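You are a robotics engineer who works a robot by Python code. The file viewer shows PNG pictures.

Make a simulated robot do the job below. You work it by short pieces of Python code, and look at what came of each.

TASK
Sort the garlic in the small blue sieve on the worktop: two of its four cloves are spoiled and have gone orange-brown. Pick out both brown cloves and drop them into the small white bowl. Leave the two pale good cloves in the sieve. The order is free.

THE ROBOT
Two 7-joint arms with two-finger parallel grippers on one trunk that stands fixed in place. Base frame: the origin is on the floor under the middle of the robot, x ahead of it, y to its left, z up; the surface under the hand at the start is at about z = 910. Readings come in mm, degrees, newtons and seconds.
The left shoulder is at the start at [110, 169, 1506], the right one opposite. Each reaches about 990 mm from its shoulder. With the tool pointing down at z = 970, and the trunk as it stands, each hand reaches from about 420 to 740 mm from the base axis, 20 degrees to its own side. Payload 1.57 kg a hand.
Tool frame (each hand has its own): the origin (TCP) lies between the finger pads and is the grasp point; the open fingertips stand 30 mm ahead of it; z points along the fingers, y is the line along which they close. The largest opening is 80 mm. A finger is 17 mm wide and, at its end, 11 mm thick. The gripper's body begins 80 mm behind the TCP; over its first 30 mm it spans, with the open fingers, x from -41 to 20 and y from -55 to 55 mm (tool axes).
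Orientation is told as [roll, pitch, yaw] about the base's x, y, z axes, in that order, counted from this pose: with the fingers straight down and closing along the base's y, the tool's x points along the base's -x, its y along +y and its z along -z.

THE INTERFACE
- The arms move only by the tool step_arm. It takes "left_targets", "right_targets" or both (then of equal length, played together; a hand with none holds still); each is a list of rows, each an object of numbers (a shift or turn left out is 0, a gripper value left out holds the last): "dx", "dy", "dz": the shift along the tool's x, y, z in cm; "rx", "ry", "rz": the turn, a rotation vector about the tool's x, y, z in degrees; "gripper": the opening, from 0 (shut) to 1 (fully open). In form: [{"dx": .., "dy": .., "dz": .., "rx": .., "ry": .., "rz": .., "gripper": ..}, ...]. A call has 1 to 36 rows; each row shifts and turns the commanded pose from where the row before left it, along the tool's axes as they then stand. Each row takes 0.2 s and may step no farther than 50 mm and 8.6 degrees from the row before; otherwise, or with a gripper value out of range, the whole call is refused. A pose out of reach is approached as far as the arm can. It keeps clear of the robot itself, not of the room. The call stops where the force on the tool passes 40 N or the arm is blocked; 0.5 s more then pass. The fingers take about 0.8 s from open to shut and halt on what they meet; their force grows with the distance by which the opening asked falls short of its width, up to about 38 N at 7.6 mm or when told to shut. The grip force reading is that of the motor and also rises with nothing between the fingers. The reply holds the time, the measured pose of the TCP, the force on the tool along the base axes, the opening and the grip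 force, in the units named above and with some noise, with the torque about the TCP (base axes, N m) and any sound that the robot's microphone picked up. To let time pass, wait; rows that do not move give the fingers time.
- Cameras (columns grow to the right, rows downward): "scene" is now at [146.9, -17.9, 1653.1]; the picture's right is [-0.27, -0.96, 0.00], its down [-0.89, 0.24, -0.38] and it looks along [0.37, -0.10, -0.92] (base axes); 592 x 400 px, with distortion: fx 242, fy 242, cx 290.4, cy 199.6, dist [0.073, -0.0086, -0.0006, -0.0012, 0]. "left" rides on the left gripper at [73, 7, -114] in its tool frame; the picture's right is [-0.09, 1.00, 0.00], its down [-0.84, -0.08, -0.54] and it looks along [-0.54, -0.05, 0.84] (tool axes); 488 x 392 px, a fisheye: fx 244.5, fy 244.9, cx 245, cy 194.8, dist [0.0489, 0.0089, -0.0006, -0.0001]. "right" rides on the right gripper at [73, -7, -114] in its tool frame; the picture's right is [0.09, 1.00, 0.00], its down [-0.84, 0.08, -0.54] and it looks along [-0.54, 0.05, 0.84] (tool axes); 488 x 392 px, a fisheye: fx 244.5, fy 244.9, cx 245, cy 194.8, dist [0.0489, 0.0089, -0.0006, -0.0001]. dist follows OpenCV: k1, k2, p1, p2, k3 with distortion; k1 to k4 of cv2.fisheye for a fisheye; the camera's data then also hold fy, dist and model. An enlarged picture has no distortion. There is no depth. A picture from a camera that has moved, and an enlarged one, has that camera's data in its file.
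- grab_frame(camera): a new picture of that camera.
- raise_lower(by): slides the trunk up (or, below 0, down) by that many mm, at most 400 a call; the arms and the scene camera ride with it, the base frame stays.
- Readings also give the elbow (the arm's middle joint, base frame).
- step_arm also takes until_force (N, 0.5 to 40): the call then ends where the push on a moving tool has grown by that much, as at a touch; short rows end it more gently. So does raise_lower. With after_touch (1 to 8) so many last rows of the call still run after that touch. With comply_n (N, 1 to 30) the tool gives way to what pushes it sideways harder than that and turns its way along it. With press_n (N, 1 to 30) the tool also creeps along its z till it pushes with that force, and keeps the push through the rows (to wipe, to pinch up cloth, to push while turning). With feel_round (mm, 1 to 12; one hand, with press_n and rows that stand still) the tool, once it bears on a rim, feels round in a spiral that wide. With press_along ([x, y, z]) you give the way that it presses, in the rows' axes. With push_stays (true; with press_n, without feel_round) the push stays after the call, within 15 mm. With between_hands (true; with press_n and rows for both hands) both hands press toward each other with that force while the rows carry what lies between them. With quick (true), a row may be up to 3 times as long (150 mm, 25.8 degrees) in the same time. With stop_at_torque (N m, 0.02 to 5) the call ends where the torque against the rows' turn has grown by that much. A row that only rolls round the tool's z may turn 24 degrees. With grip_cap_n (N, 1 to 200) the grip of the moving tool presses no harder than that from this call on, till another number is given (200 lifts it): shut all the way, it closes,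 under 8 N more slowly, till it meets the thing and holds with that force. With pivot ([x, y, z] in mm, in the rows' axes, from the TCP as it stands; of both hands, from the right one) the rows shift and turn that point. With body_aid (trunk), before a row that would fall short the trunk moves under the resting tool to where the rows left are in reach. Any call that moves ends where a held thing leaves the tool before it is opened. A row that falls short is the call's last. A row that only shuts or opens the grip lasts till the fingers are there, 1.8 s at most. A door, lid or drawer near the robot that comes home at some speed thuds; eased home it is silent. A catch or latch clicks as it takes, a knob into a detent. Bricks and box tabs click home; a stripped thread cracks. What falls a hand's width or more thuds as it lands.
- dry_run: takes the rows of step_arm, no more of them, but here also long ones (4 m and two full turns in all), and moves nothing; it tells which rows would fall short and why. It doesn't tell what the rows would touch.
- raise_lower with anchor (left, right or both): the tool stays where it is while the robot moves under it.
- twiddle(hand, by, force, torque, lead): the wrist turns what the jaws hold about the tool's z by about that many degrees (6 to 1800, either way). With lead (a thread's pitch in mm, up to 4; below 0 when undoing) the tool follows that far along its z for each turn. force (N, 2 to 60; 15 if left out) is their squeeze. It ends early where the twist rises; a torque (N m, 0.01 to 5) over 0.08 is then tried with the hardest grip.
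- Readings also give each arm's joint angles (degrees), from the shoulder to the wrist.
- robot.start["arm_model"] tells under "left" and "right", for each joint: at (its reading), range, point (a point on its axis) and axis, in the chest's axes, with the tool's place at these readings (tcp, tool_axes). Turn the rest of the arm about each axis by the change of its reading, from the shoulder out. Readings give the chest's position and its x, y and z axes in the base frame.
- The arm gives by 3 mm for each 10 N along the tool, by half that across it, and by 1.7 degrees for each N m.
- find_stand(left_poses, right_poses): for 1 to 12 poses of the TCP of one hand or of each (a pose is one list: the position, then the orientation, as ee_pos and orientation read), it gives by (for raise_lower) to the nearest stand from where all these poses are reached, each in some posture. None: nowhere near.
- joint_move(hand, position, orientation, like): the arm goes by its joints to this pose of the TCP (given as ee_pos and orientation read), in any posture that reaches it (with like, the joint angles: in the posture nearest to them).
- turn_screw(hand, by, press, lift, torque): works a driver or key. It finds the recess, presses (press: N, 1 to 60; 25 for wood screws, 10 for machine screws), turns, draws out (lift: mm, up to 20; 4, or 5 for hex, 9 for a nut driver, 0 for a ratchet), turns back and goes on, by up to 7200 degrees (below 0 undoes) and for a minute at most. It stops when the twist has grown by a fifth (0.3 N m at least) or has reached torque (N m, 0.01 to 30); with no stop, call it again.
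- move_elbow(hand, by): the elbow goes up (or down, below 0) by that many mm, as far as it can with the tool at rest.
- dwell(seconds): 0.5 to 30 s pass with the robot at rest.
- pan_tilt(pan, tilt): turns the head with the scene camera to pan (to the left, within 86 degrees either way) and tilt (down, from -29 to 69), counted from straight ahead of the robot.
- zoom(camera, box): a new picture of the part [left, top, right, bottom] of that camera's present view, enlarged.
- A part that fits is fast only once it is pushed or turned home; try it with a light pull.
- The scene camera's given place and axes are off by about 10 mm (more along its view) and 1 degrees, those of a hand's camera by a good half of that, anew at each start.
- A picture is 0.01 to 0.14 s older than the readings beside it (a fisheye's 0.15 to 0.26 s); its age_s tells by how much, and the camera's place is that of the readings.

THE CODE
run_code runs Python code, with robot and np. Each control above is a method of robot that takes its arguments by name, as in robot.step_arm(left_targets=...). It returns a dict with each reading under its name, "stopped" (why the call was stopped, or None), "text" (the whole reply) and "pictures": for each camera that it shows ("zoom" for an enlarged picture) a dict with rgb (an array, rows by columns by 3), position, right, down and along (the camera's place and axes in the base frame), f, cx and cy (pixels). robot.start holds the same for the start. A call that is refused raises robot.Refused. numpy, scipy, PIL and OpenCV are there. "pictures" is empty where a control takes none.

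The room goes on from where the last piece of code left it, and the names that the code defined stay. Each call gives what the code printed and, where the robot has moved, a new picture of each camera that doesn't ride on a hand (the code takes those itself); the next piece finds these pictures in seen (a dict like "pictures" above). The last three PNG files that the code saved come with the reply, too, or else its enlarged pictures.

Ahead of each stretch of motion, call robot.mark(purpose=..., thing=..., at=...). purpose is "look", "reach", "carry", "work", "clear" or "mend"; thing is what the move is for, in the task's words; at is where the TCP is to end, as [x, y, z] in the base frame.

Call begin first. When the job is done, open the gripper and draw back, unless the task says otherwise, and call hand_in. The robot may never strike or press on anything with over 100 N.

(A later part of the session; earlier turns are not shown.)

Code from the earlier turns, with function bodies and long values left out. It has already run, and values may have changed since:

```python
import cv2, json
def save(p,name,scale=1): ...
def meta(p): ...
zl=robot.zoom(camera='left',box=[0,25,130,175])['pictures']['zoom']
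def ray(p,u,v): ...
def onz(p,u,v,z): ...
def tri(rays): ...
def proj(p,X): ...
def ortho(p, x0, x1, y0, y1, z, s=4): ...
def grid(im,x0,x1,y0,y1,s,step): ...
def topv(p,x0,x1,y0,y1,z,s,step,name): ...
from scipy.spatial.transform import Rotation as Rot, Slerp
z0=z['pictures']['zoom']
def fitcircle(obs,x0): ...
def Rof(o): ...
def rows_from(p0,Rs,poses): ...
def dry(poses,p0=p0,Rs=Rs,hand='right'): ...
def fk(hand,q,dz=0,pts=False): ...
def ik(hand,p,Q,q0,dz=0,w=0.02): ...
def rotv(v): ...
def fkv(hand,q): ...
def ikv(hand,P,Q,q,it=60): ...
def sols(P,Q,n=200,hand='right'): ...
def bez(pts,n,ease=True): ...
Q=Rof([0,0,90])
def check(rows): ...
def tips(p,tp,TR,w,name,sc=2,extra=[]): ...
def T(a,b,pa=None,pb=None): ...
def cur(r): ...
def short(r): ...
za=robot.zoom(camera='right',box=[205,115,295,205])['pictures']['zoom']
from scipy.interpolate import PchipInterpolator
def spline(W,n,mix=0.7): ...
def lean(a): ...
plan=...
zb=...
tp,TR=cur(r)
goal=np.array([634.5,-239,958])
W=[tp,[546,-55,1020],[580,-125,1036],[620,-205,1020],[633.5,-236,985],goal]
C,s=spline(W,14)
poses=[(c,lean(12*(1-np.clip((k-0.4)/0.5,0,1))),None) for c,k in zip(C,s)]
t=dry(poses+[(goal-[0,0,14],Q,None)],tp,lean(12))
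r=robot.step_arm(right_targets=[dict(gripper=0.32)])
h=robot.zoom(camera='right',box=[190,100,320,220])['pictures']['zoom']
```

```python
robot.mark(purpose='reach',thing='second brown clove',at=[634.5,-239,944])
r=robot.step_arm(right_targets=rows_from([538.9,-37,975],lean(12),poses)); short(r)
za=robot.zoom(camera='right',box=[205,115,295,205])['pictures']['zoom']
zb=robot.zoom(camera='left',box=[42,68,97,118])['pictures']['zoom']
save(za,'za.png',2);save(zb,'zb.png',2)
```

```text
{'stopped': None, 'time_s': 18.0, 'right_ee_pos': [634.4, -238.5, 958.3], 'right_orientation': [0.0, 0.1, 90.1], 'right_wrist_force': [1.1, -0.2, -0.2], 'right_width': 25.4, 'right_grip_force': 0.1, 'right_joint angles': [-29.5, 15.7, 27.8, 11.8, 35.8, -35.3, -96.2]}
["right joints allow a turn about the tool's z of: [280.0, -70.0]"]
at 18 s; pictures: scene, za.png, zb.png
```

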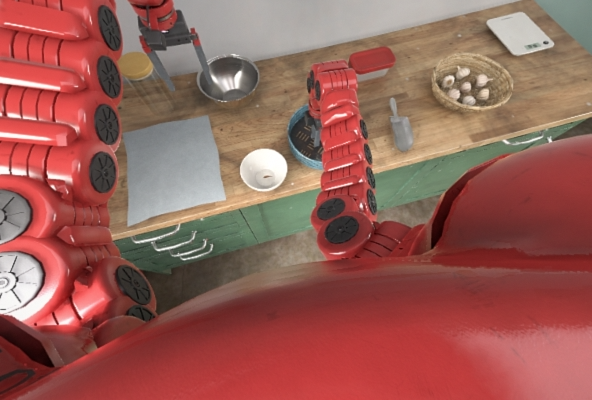

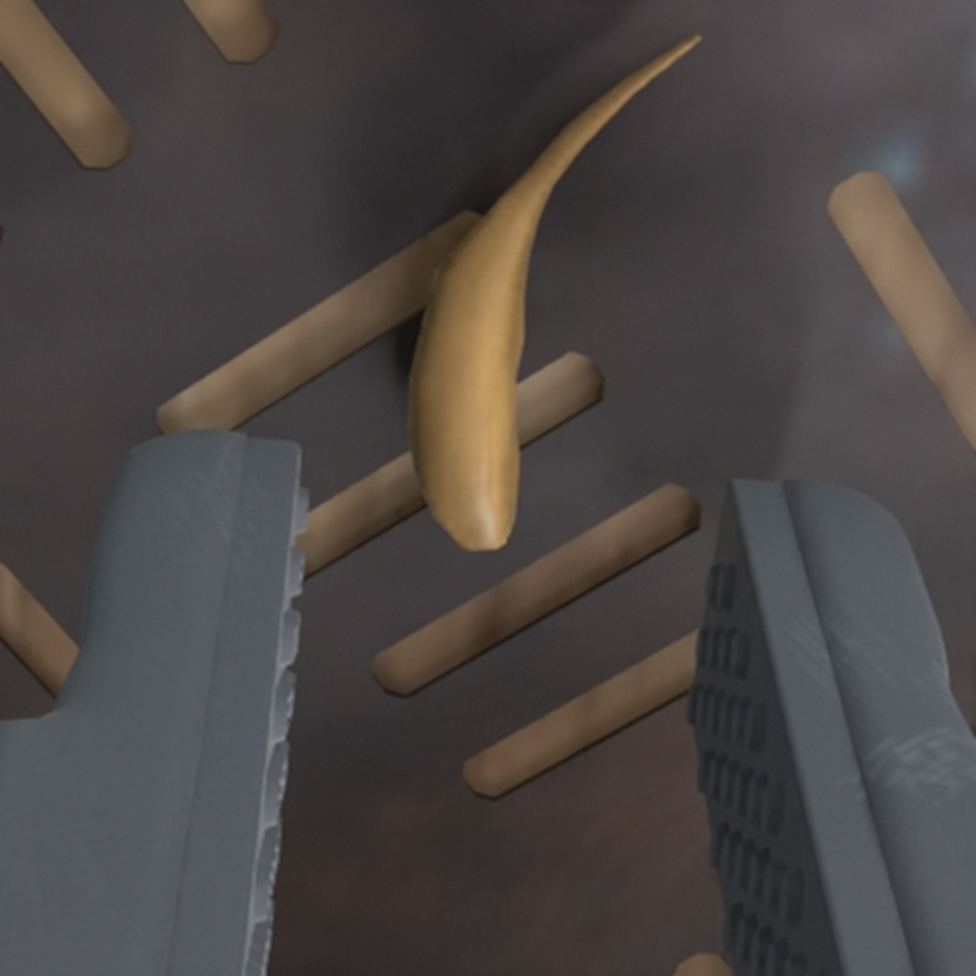

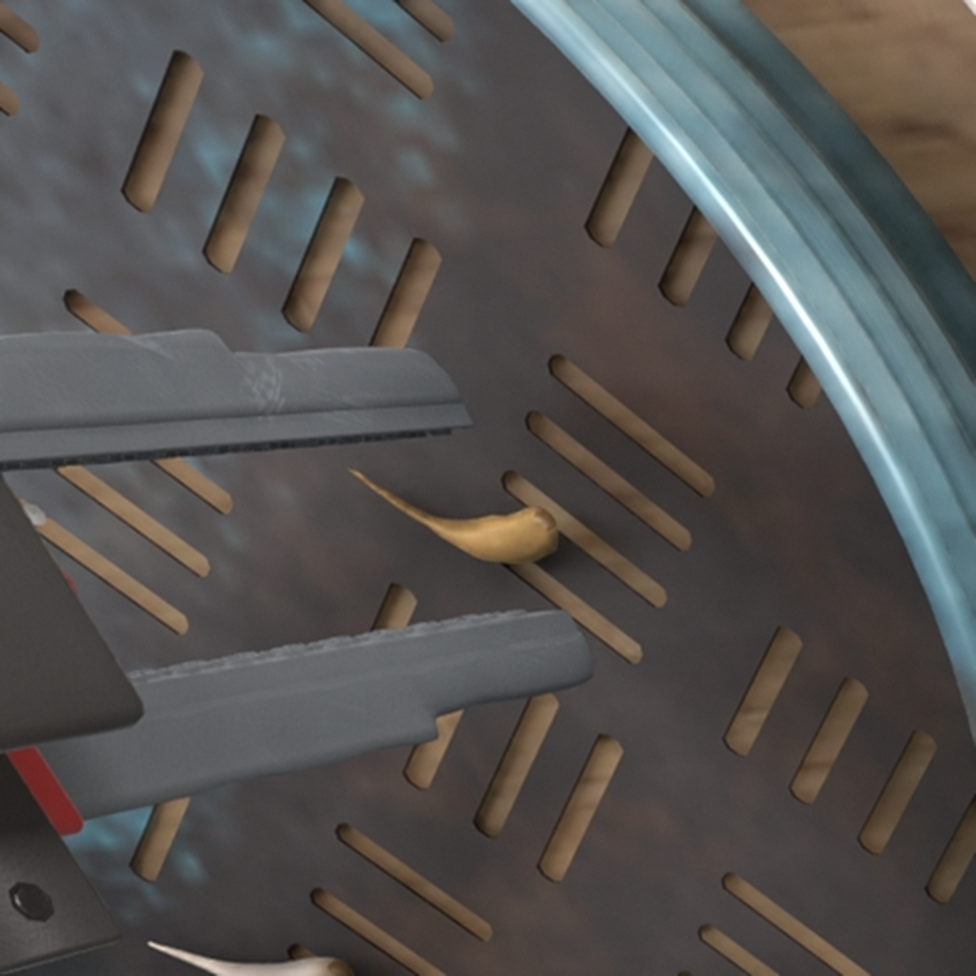

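```python
tipT=T((692,690),(472,423)); print('tip',tipT)
print('tail',T((699,38),(350,468)),'root',T((485,540),(538,518)),'mid',T((467,400),(505,537)))
for a,b in (((398,673),(683,540)),((678,507),(537,422)),((580,375),(512,483)),((488,777),(706,488)),((182,418),(634,654))):
    print('slot',T(a,b))
print([onz(za,u/2,v/2,926.7) for u,v in ((300,443),(733,480),(692,690))],[onz(za,u/2,v/2,918) for u,v in ((412,400),(518,400),(425,490),(520,490),(440,280),(527,280))])
```

```text
tip (array([ 615.9, -234.5,  927.7]), [2.1, 2.1])
tail (array([ 619.9, -271.6,  912.5]), [1.9, 1.9]) root (array([ 629.9, -239.4,  918.4]), [1.8, 1.8]) mid (array([ 632.1, -248.3,  916.5]), [1.8, 1.8])
slot (array([ 635. , -223.8,  909. ]), [1.2, 1.2])
slot (array([ 616.1, -238.7,  908.9]), [1.8, 1.8])
slot (array([ 624.3, -247.9,  909.5]), [1.7, 1.7])
slot (array([ 627.6, -215.6,  908.8]), [1.2, 1.2])
slot (array([ 651.5, -242.2,  909.4]), [1.1, 1.1])
[array([ 644.2, -248.6,  926.7]), array([ 617.5, -248.7,  926.7]), array([ 617.8, -233.9,  926.7])] [array([ 637.4, -248.5,  918. ]), array([ 630.6, -249.1,  918. ]), array([ 636. , -242.3,  918. ]), array([ 629.8, -242.9,  918. ]), array([ 636.4, -256.6,  918. ]), array([ 631. , -257.1,  918. ])]
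at 18 s; pictures: none, as the robot has not moved
```

```python
tp,TR=cur(r)
poses=[(tp+np.array(d),Q,None) for d in ([1.5,-3.5,-4],[2.8,-6.3,-9],[2.8,-6.5,-13.5],[2.8,-6.5,-16])]
robot.mark(purpose='reach',thing='second brown clove',at=[float(x) for x in poses[-1][0]])
r=robot.step_arm(right_targets=rows_from(tp,Q,poses),until_force=3); short(r)
if abs(r['right_wrist_force'][2])<3 and r['right_ee_pos'][2]<945:
    r=robot.step_arm(right_targets=[dict(gripper=0)],grip_cap_n=8); short(r)
za=robot.zoom(camera='right',box=[205,115,295,205])['pictures']['zoom']
zb=robot.zoom(camera='left',box=[42,68,97,118])['pictures']['zoom']
save(za,'za.png',1.5);save(zb,'zb.png',1.5)
```

```text
{'stopped': "stopped in row 4 (right hand): the force on the tool changed by as much as was asked; the commanded pose now lies on the row's line, as far along as the tool got", 'time_s': 19.6, 'right_ee_pos': [638.1, -245.6, 944.0], 'right_orientation': [-0.1, 0.1, 90.1], 'right_wrist_force': [0.2, -0.9, 0.7], 'right_width': 25.4, 'right_grip_force': 1.0, 'right_joint angles': [-28.5, 16.2, 26.5, 10.7, 32.8, -34.1, -98.6]}
["right joints allow a turn about the tool's z of: [280.0, -70.0]", "stopped in row 4 (right hand): the force on the tool changed by as much as was asked; the commanded pose now lies on the row's line, as far along as the tool got"]
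{'stopped': None, 'time_s': 21.1, 'right_ee_pos': [639.1, -245.3, 944.0], 'right_orientation': [0.2, 0.0, 90.3], 'right_wrist_force': [0.3, 1.7, 0.7], 'right_width': 6.0, 'right_grip_force': 21.7, 'right_joint angles': [-28.3, 16.5, 26.3, 10.5, 32.0, -34.1, -99.2]}
["right joints allow a turn about the tool's z of: [280.0, -70.0]"]
at 21 s; pictures: scene, za.png, zb.png
```

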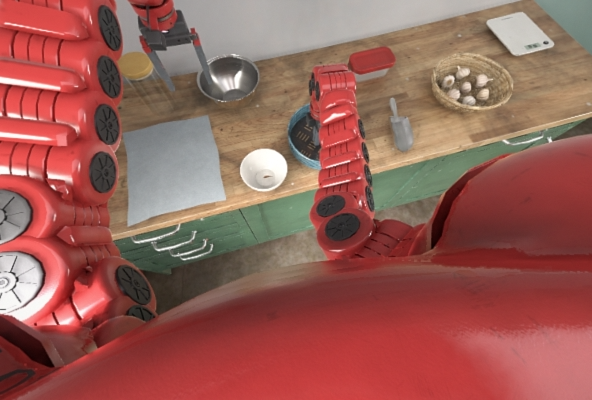

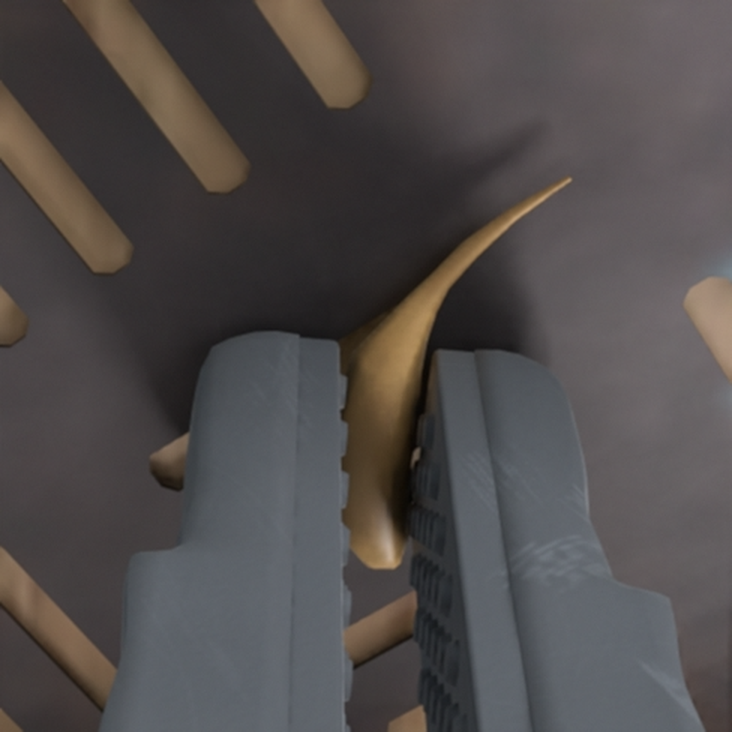

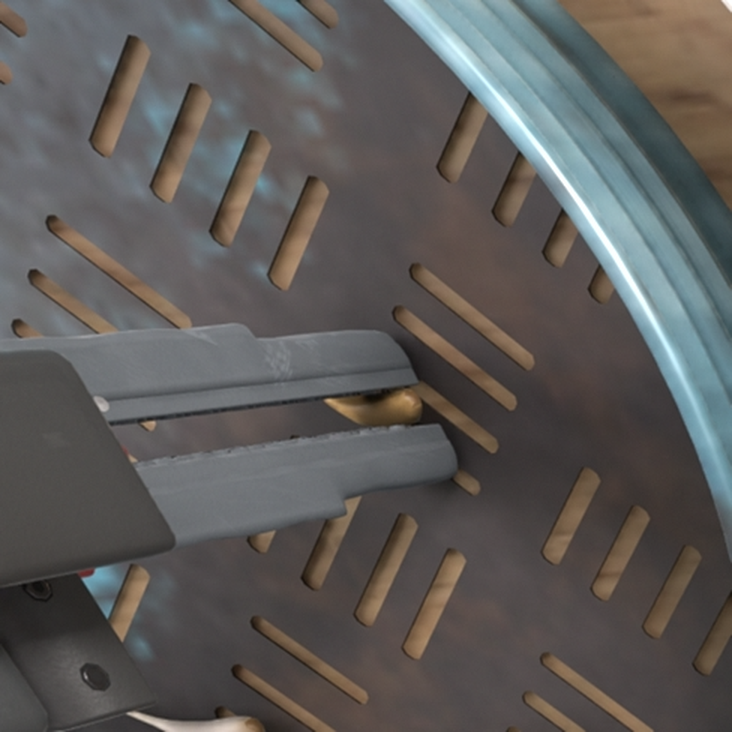

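```python
tp,TR=cur(r); L=12; bx=550
W=[tp,tp+[0,2,38],[622,-205,1022],[590,-130,1037],[bx+7,-56,1022],[bx,-37,973]]
C,s=spline(W,14)
poses=[(c,lean(L*np.clip((k-0.1)/0.5,0,1)),None) for c,k in zip(C,s)]
t=dry(poses,tp,Q); print(t)
if t.startswith('every'):
    robot.mark(purpose='carry',thing='second brown clove',at=[float(x) for x in C[-1]])
    r=robot.step_arm(right_targets=rows_from(tp,Q,poses)); short(r)
    h=robot.grab_frame(camera='right')['pictures']['right']; save(h,'h.png',2)
    zb=robot.zoom(camera='left',box=[95,0,205,70])['pictures']['zoom']; save(zb,'zb.png',1.5)
```

```text
every row is in reach
{'stopped': 'stopped in row 7 (right hand): the held thing left the tool; the commanded pose is now the measured one', 'time_s': 22.9, 'right_ee_pos': [608.7, -174.5, 1031.9], 'right_orientation': [-7.5, 0.3, 90.1], 'right_wrist_force': [0.6, 0.8, -0.5], 'right_width': 0.7, 'right_grip_force': 0.0, 'right_joint angles': [-22.0, 11.7, 30.5, 22.9, 58.2, -39.7, -68.2]}
["right joints allow a turn about the tool's z of: [240.0, -100.0]", 'stopped in row 7 (right hand): the held thing left the tool; the commanded pose is now the measured one']
at 23 s; pictures: scene, h.png, zb.png
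```

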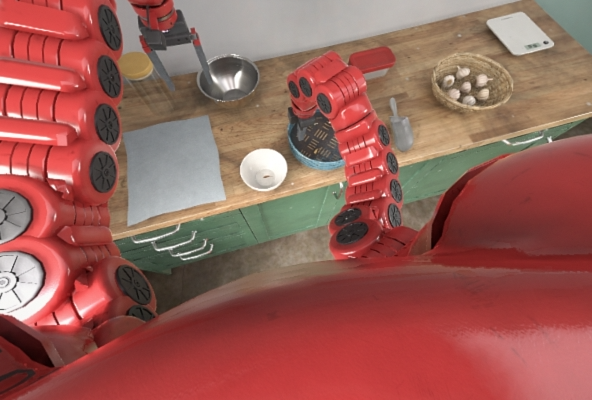

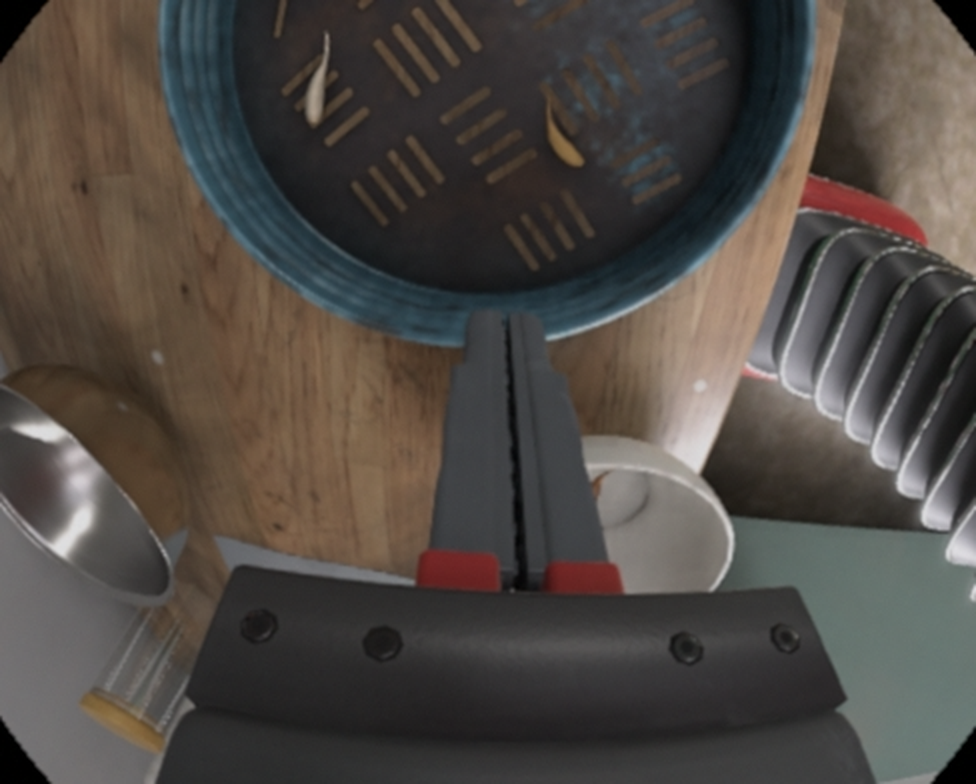

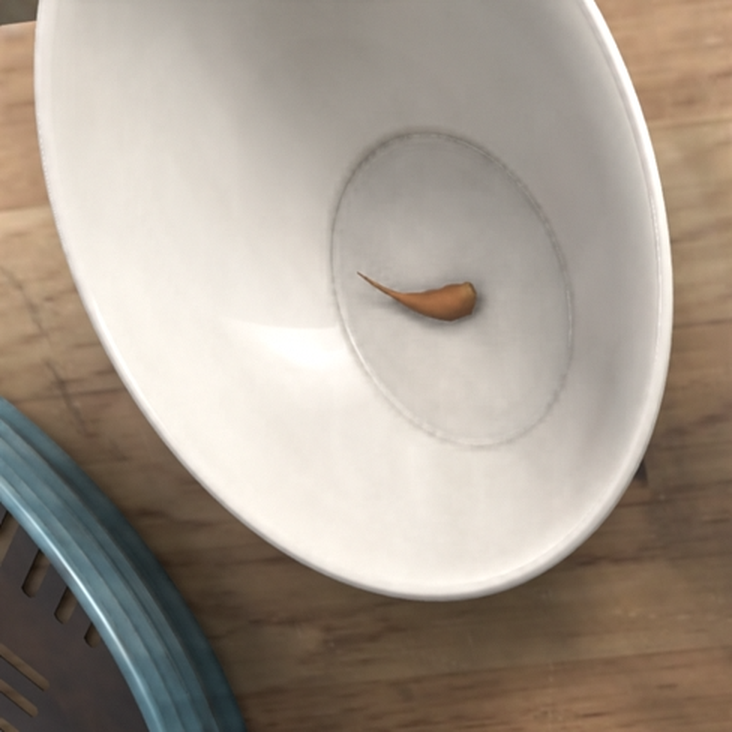

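```python
za=robot.zoom(camera='right',box=[245,30,315,100])['pictures']['zoom']
X=onz(h,565/2,145/2,917); print(X)
hl=robot.grab_frame(camera='left')['pictures']['left']; u,v=proj(hl,X); print(u,v)
zb=robot.zoom(camera='left',box=[int(u-22),int(v-22),int(u+22),int(v+22)])['pictures']['zoom']
zc=robot.zoom(camera='scene',box=[285,105,355,170])['pictures']['zoom']
save(za,'za.png',2);save(zb,'zb.png',2);save(zc,'zc.png',2)
```

```text
[ 596.3 -233.8  917. ]
67.39580593760869 75.40253034792015
at 23 s; pictures: za.png, zb.png, zc.png
```

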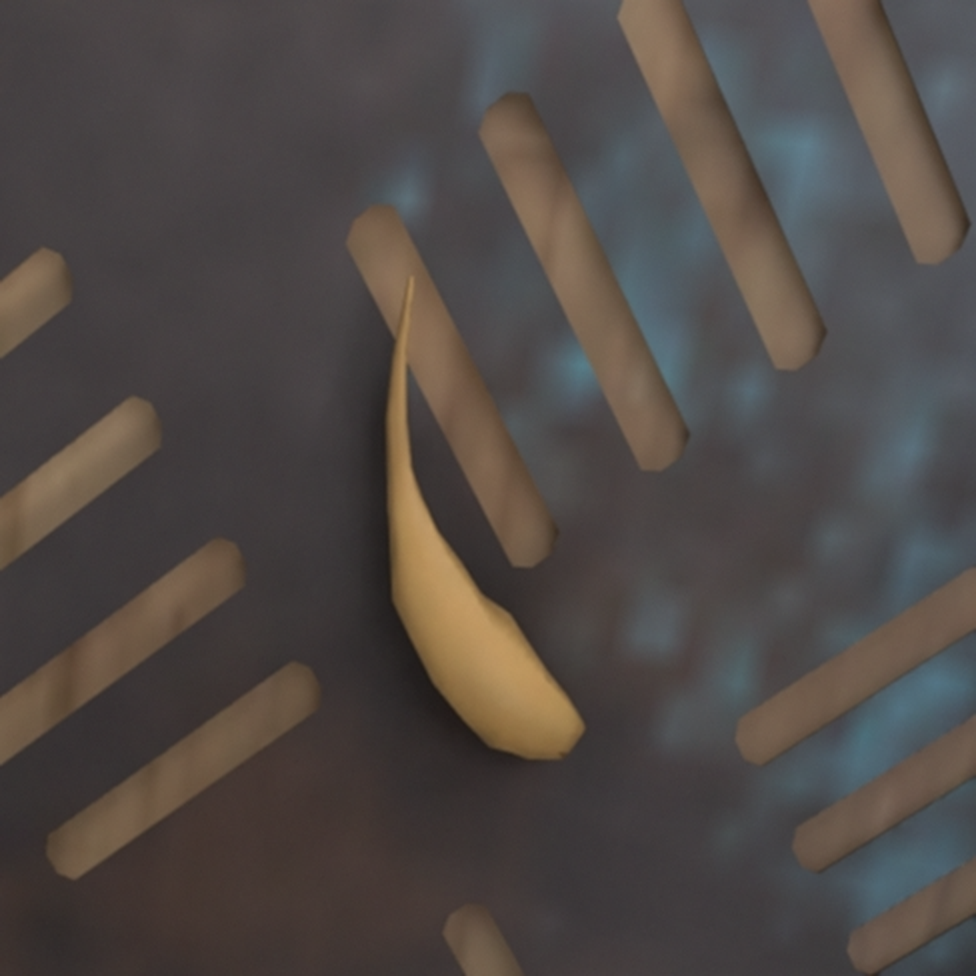

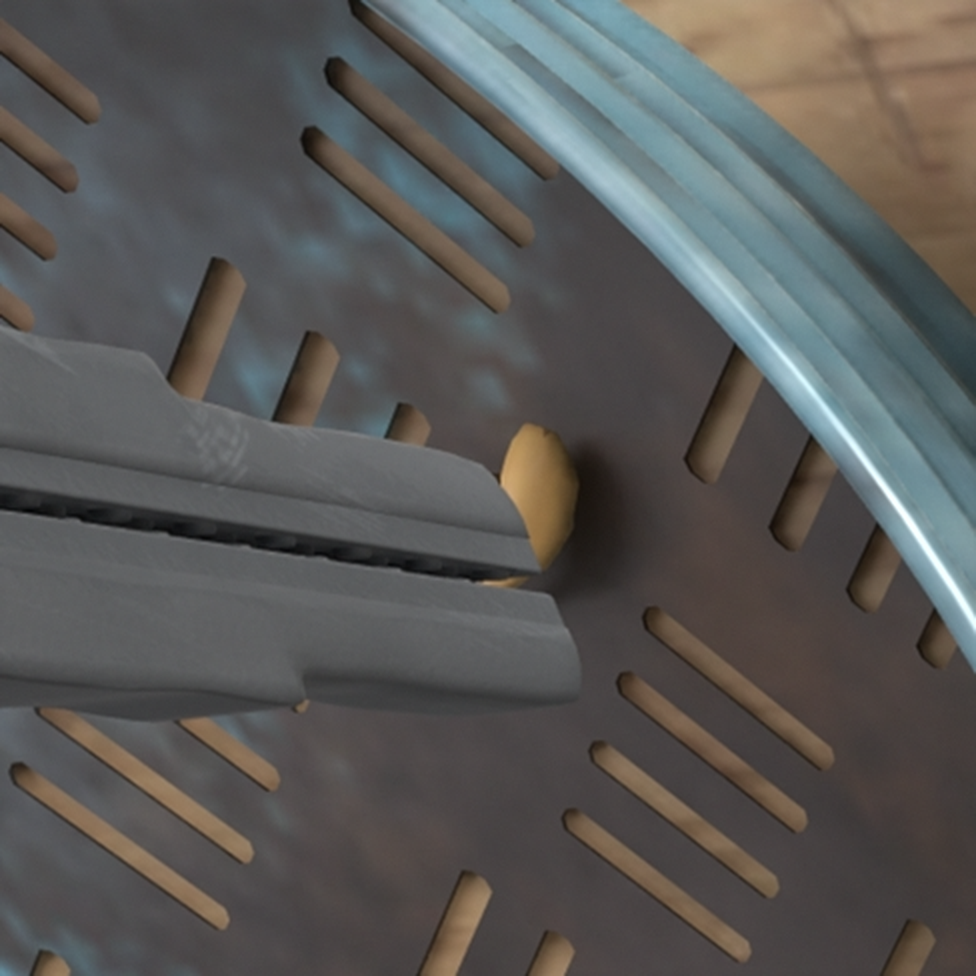

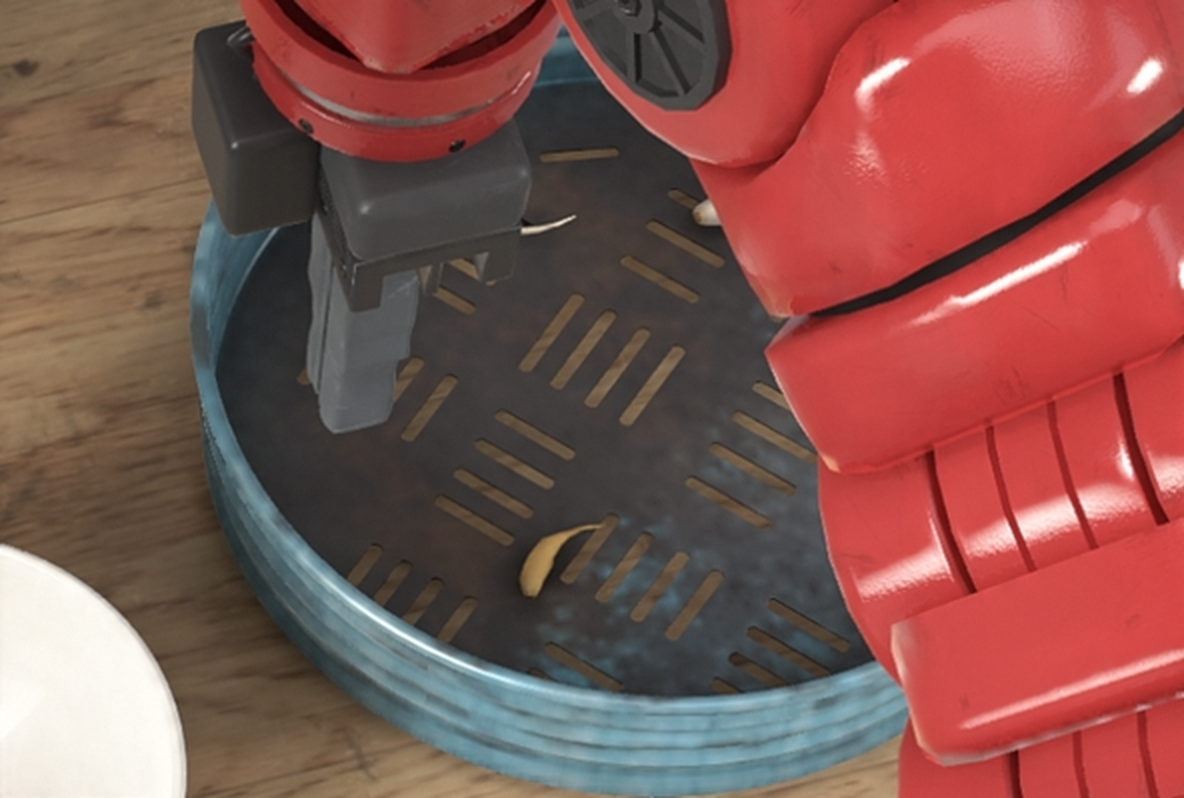

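```python
topv(za,570,630,-270,-210,915,14,5,'ta.png')
print('root',T((572,745),(535,428)))
for a,b in (((72,855),(822,757)),((295,685),(655,618)),((760,738),(498,300))):
    print('slot',T(a,b))
im=ortho(za,570,630,-270,-210,915,10).astype(float)
m=((im[...,0]-im[...,2])>50).astype(np.uint8)
m=cv2.morphologyEx(m,cv2.MORPH_OPEN,cv2.getStructuringElement(cv2.MORPH_ELLIPSE,(45,45)))
ii,jj=np.nonzero(m); P=np.c_[630-ii/10,-210-jj/10]; c=P.mean(0); w,V=np.linalg.eigh(np.cov(P.T)); ax=V[:,1]*np.sign(V[1,1])
print(c,np.degrees(np.arctan2(ax[1],ax[0])),np.ptp((P-c)@V,axis=0))
```

```text
root (array([ 585.8, -226.7,  919. ]), [2.0, 2.0])
slot (array([ 626.8, -213.2,  913. ]), [1.1, 1.1])
slot (array([ 608.6, -228.1,  912.8]), [2.1, 2.1])
slot (array([ 570.6, -228.3,  912. ]), [1.8, 1.8])
[ 596.2 -232.1] 139.21497438539728 [ 7.2 20.3]
at 23 s; pictures: ta.png
```

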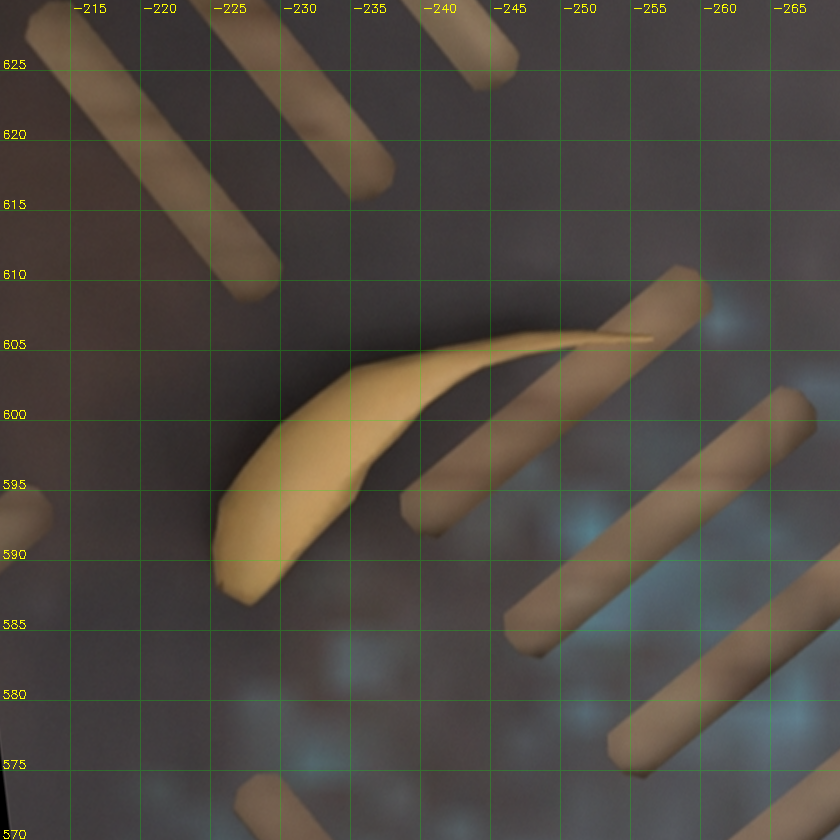

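```python
tp,TR=cur(r); Q2=Rof([0,0,138])
goal=np.array([597.2,-228.3,957])
C,s=bez([tp,[599,-222,1015],goal],9)
sl=Slerp([0,1],Rot.from_matrix([TR,Q2]))
poses=[(c,sl(min(k,1)).as_matrix(),0.3) for c,k in zip(C,s)]
rows=rows_from(tp,TR,poses); print(check(rows))
t=dry(poses+[(goal-[0,0,14],Q2,None)],tp,TR); print(t)
if t.startswith('every'):
    robot.mark(purpose='mend',thing='second brown clove',at=[597,-228,944])
    r=robot.step_arm(right_targets=rows); short(r)
    za=robot.zoom(camera='right',box=[205,115,295,205])['pictures']['zoom']
    zb=robot.zoom(camera='left',box=[45,53,89,97])['pictures']['zoom']
    zc=robot.zoom(camera='scene',box=[295,135,335,165])['pictures']['zoom']
    save(za,'za.png',2);save(zb,'zb.png',2);save(zc,'zc.png',2)
```

```text
(np.float64(14.464840743358039), np.float64(7.108506879581537))
every row is in reach
{'stopped': None, 'time_s': 25.3, 'right_ee_pos': [596.3, -227.6, 957.2], 'right_orientation': [-0.1, -0.1, 138.1], 'right_wrist_force': [-0.4, 0.9, 0.6], 'right_width': 24.6, 'right_grip_force': 0.0, 'right_joint angles': [-23.1, 11.4, 28.6, 18.0, 49.2, -37.7, -131.4]}
["right joints allow a turn about the tool's z of: [300.0, -40.0]"]
at 25 s; pictures: scene, za.png, zb.png, zc.png
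```

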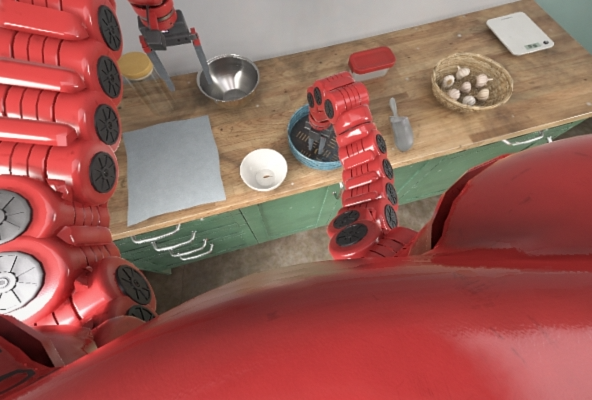

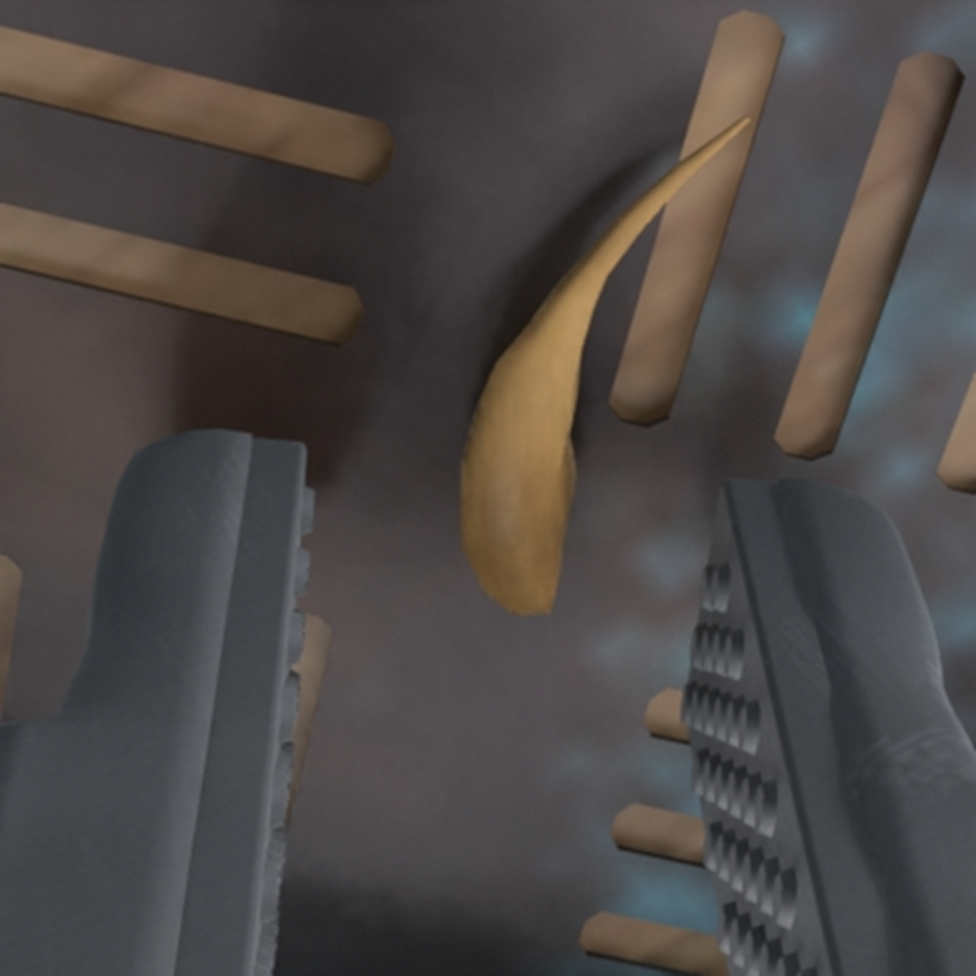

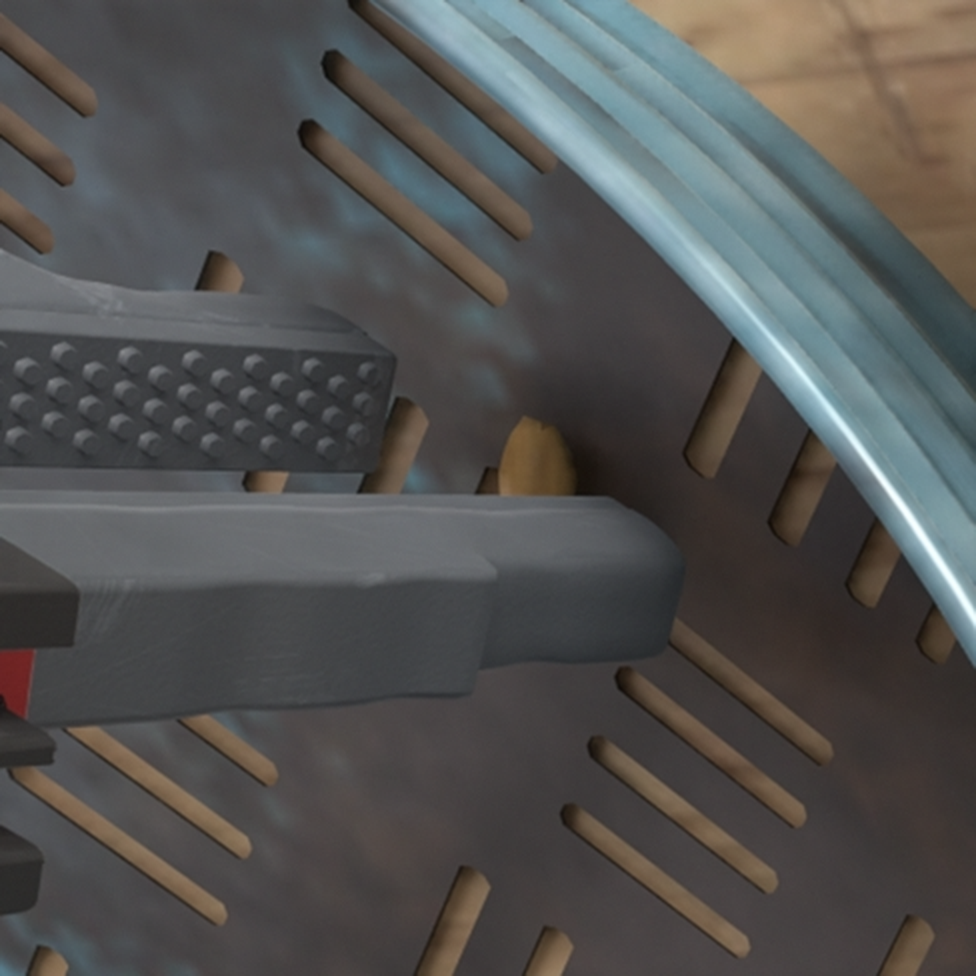

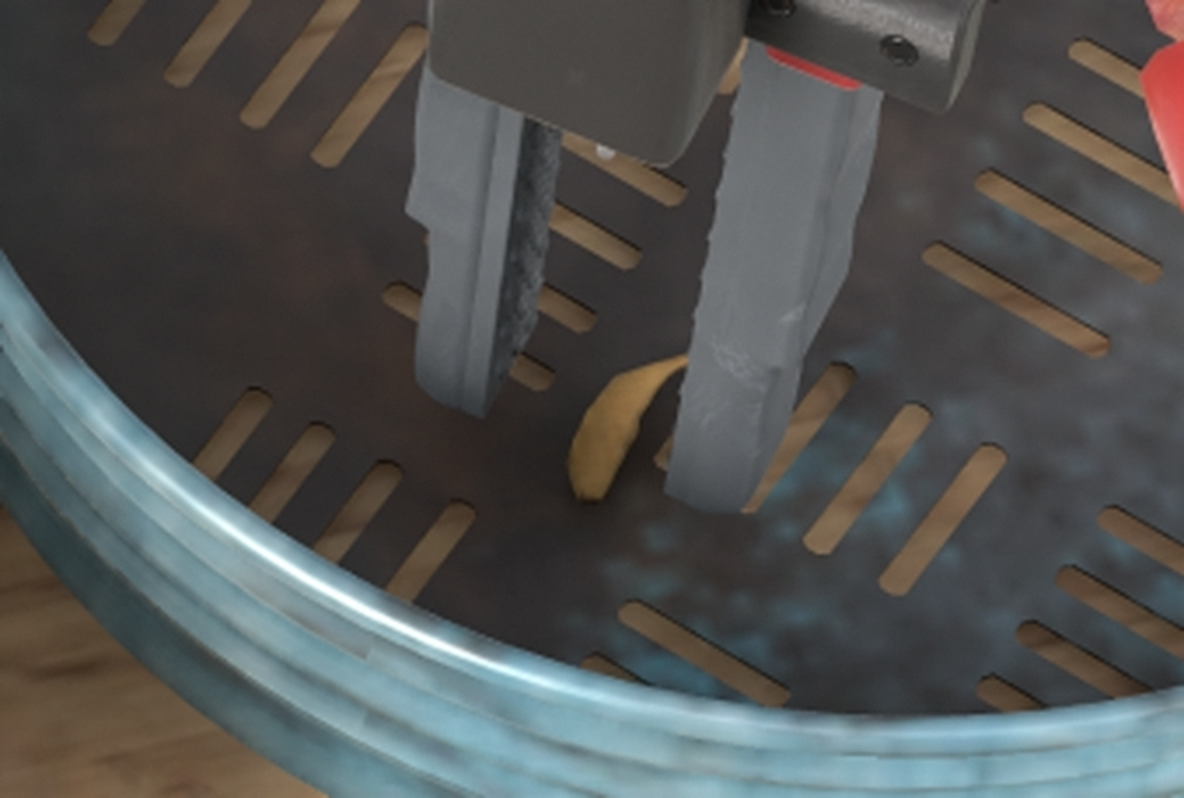

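```python
tp,TR=cur(r)
A,B,C_=[onz(za,u/2,v/2,tp[2]-31) for u,v in ((305,443),(727,480),(686,690))]
fc=(A+B)/2+(C_-B)/2; cc=onz(za,518/2,485/2,916.5); d=(cc-fc)[:2]; print(fc,cc,d)
poses=[(tp+np.r_[d*k,dz],Q2,None) for k,dz in ((0.6,-4),(1,-8.5),(1,-11.5),(1,-13),(1,-14.2))]
r=robot.step_arm(right_targets=rows_from(tp,Q2,poses),until_force=3); short(r)
if abs(r['right_wrist_force'][2])<3 and r['right_ee_pos'][2]<946:
    r=robot.step_arm(right_targets=[dict(gripper=0),dict(gripper=0),dict(gripper=0)],grip_cap_n=5); short(r)
za=robot.zoom(camera='right',box=[205,115,295,205])['pictures']['zoom']
zc=robot.zoom(camera='scene',box=[295,135,335,165])['pictures']['zoom']
save(za,'za.png',1.5);save(zc,'zc.png',2)
```

```text
[ 595.5 -231.4  926.2] [ 595.9 -233.3  916.5] [ 0.4 -1.9]
{'stopped': "stopped in row 5 (right hand): the force on the tool changed by as much as was asked; the commanded pose now lies on the row's line, as far along as the tool got", 'time_s': 26.9, 'right_ee_pos': [598.5, -228.8, 944.1], 'right_orientation': [-0.1, -0.1, 138.0], 'right_wrist_force': [0.1, 0.3, 1.3], 'right_width': 24.5, 'right_grip_force': 0.0, 'right_joint angles': [-23.8, 11.3, 28.1, 17.3, 47.6, -36.9, -132.6]}
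["right joints allow a turn about the tool's z of: [310.0, -30.0]", "stopped in row 5 (right hand): the force on the tool changed by as much as was asked; the commanded pose now lies on the row's line, as far along as the tool got"]
{'stopped': None, 'time_s': 29.1, 'right_ee_pos': [597.0, -230.8, 942.5], 'right_orientation': [-0.1, 0.1, 138.1], 'right_wrist_force': [-0.4, 0.7, 0.2], 'right_width': 5.9, 'right_grip_force': 4.9, 'right_joint angles': [-23.7, 11.2, 28.1, 17.3, 47.7, -36.8, -132.7]}
["right joints allow a turn about the tool's z of: [310.0, -30.0]"]
at 29 s; pictures: scene, za.png, zc.png
```

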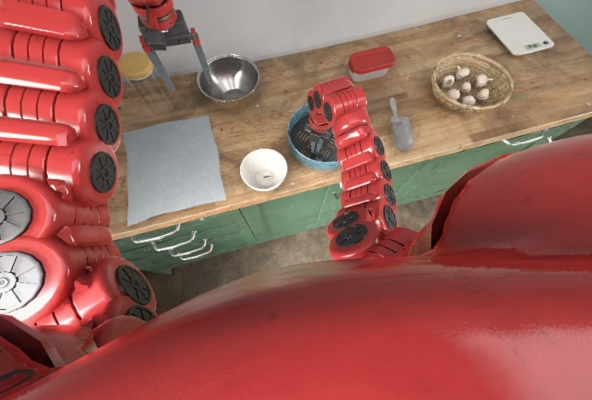

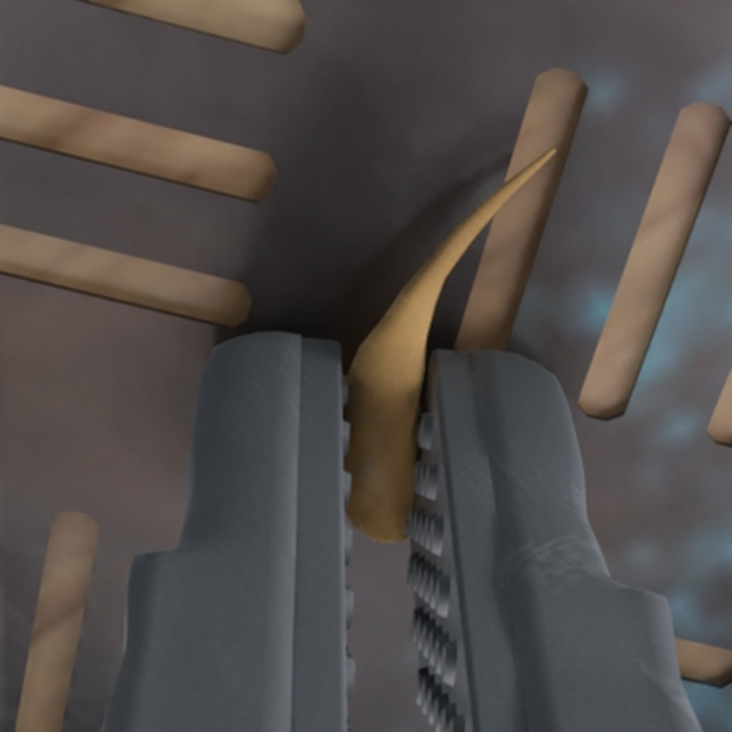

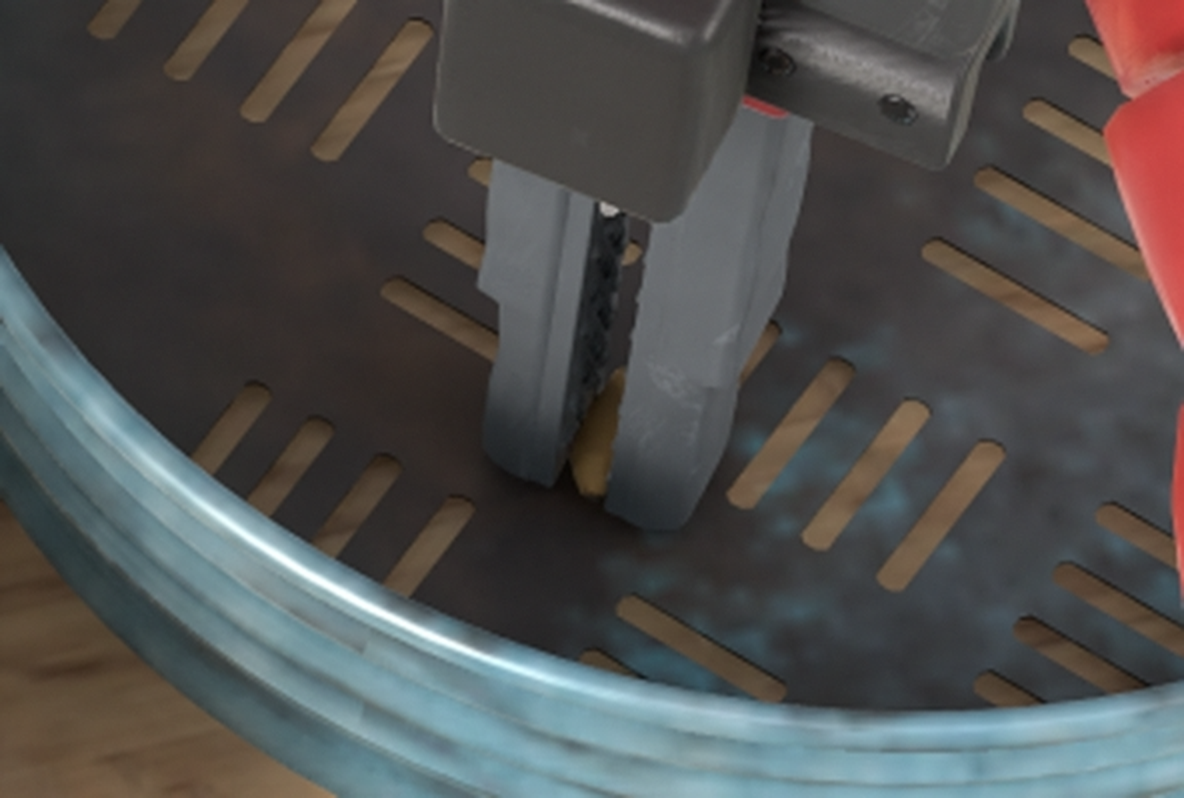

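```python
tp,TR=cur(r)
def lean2(a): return Rot.from_euler('y',-a,degrees=True).as_matrix()@Q2
for L in (12,16):
    bx=546
    W=[tp,tp+[0,2,38],[590,-195,1019],[572,-125,1033],[bx+4,-50,1018],[bx,-31,973]]
    C,s=spline(W,15)
    poses=[(c,lean2(L*np.clip((k-0.05)/0.45,0,1)),None) for c,k in zip(C,s)]
    t=dry(poses,tp,Q2); print(L,t)
    if t.startswith('every'): break
if t.startswith('every'):
    robot.mark(purpose='carry',thing='second brown clove',at=[float(x) for x in C[-1]])
    r=robot.step_arm(right_targets=rows_from(tp,Q2,poses)); short(r)
    h=robot.grab_frame(camera='right')['pictures']['right']; save(h,'h.png',2)
    zb=robot.zoom(camera='left',box=[95,0,205,70])['pictures']['zoom']; save(zb,'zb.png',1.5)
```

```text
12 every row is in reach
{'stopped': None, 'time_s': 32.6, 'right_ee_pos': [547.0, -29.8, 974.0], 'right_orientation': [-8.2, 8.9, 137.4], 'right_wrist_force': [-1.0, 0.2, 0.7], 'right_width': 5.9, 'right_grip_force': 5.6, 'right_joint angles': [-36.2, 6.7, 30.7, 27.1, 58.4, -36.8, -87.9]}
["right joints allow a turn about the tool's z of: [260.0, -80.0]"]
at 33 s; pictures: scene, h.png, zb.png
```

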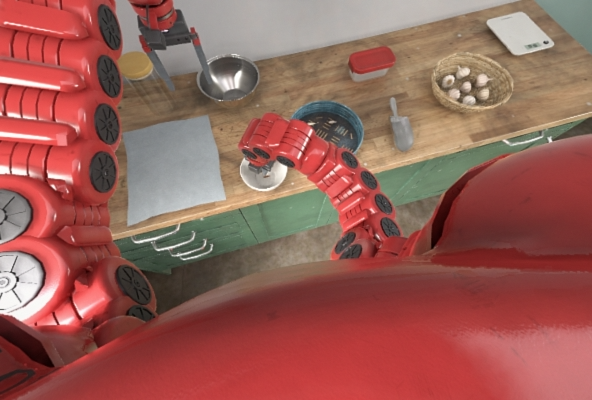

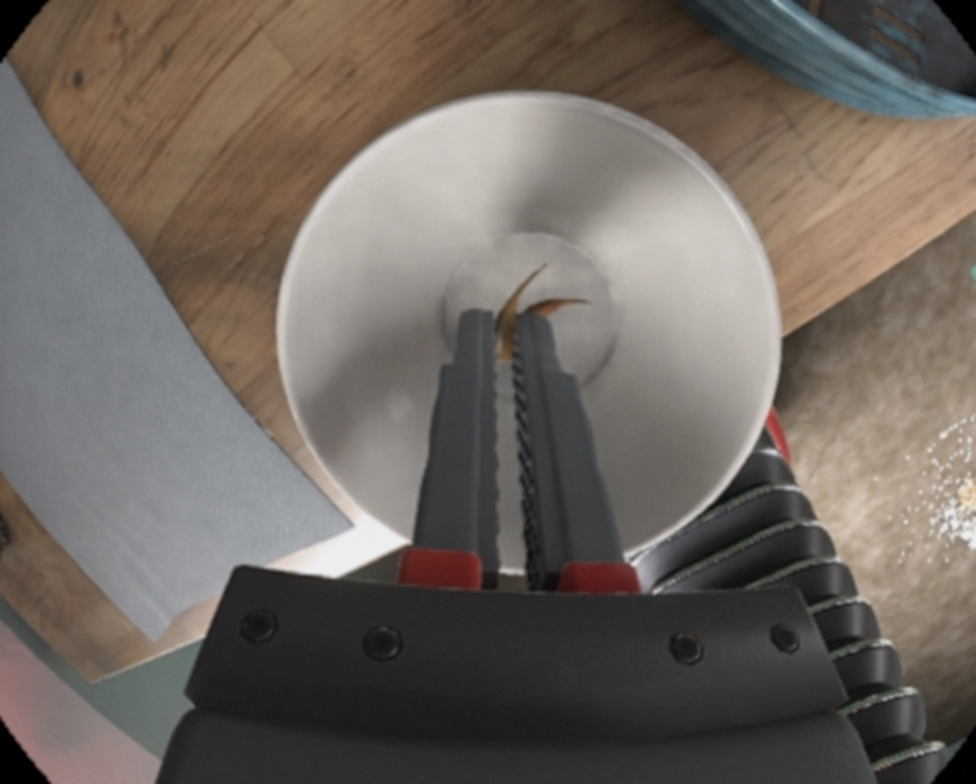

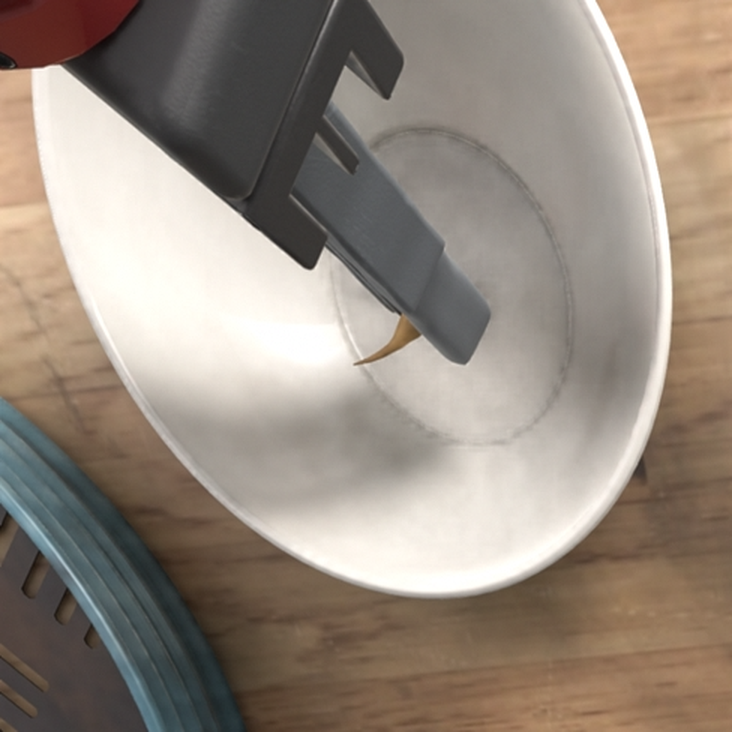

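```python
tp,TR=cur(r); plan=None
for goal,L in (([545,-90,1110],30),([560,-90,1100],30),([560,-90,1100],38),([580,-90,1090],30)):
    C,s=bez([tp,tp+[-5,0,75],goal],8)
    poses=[(c,lean2(12+(L-12)*k),0.35+0.65*np.clip((k-0.2)/0.7,0,1)) for c,k in zip(C,s)]
    t=dry(poses,tp,lean2(12)); print(goal,L,t)
    if t.startswith('every'): plan=poses;break
if plan:
    robot.mark(purpose='clear',thing='second brown clove',at=goal)
    r=robot.step_arm(right_targets=[dict(gripper=0.35)]+rows_from(tp,lean2(12),plan)); short(r)
    zc=robot.zoom(camera='scene',box=[230,90,375,200])['pictures']['zoom']; save(zc,'zc.png',2)
    zb=robot.zoom(camera='left',box=[15,55,110,165])['pictures']['zoom']; save(zb,'zb.png',1.5)
    h=robot.grab_frame(camera='right')['pictures']['right']; save(h,'h.png',2)
```

```text
[545, -90, 1110] 30 right hand would fall short: row 8 (row 8: joint 3, 4 at its end (1 is at the shoulder); short by 9.0 mm and 2.0 degrees; another posture of the arm reaches the last pose; with body_aid the robot looks for a place from which the rows are in reach)
[560, -90, 1100] 30 every row is in reach
{'stopped': None, 'time_s': 35.1, 'right_ee_pos': [559.7, -90.0, 1100.7], 'right_orientation': [-20.9, 21.8, 134.0], 'right_wrist_force': [-0.5, 0.5, 0.5], 'right_width': 79.9, 'right_grip_force': 0.1, 'right_joint angles': [-8.1, 9.7, 30.0, 36.4, 68.7, -39.1, -80.7]}
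["right joints allow a turn about the tool's z of: [250.0, -90.0]"]
at 35 s; pictures: scene, zc.png, zb.png, h.png
```

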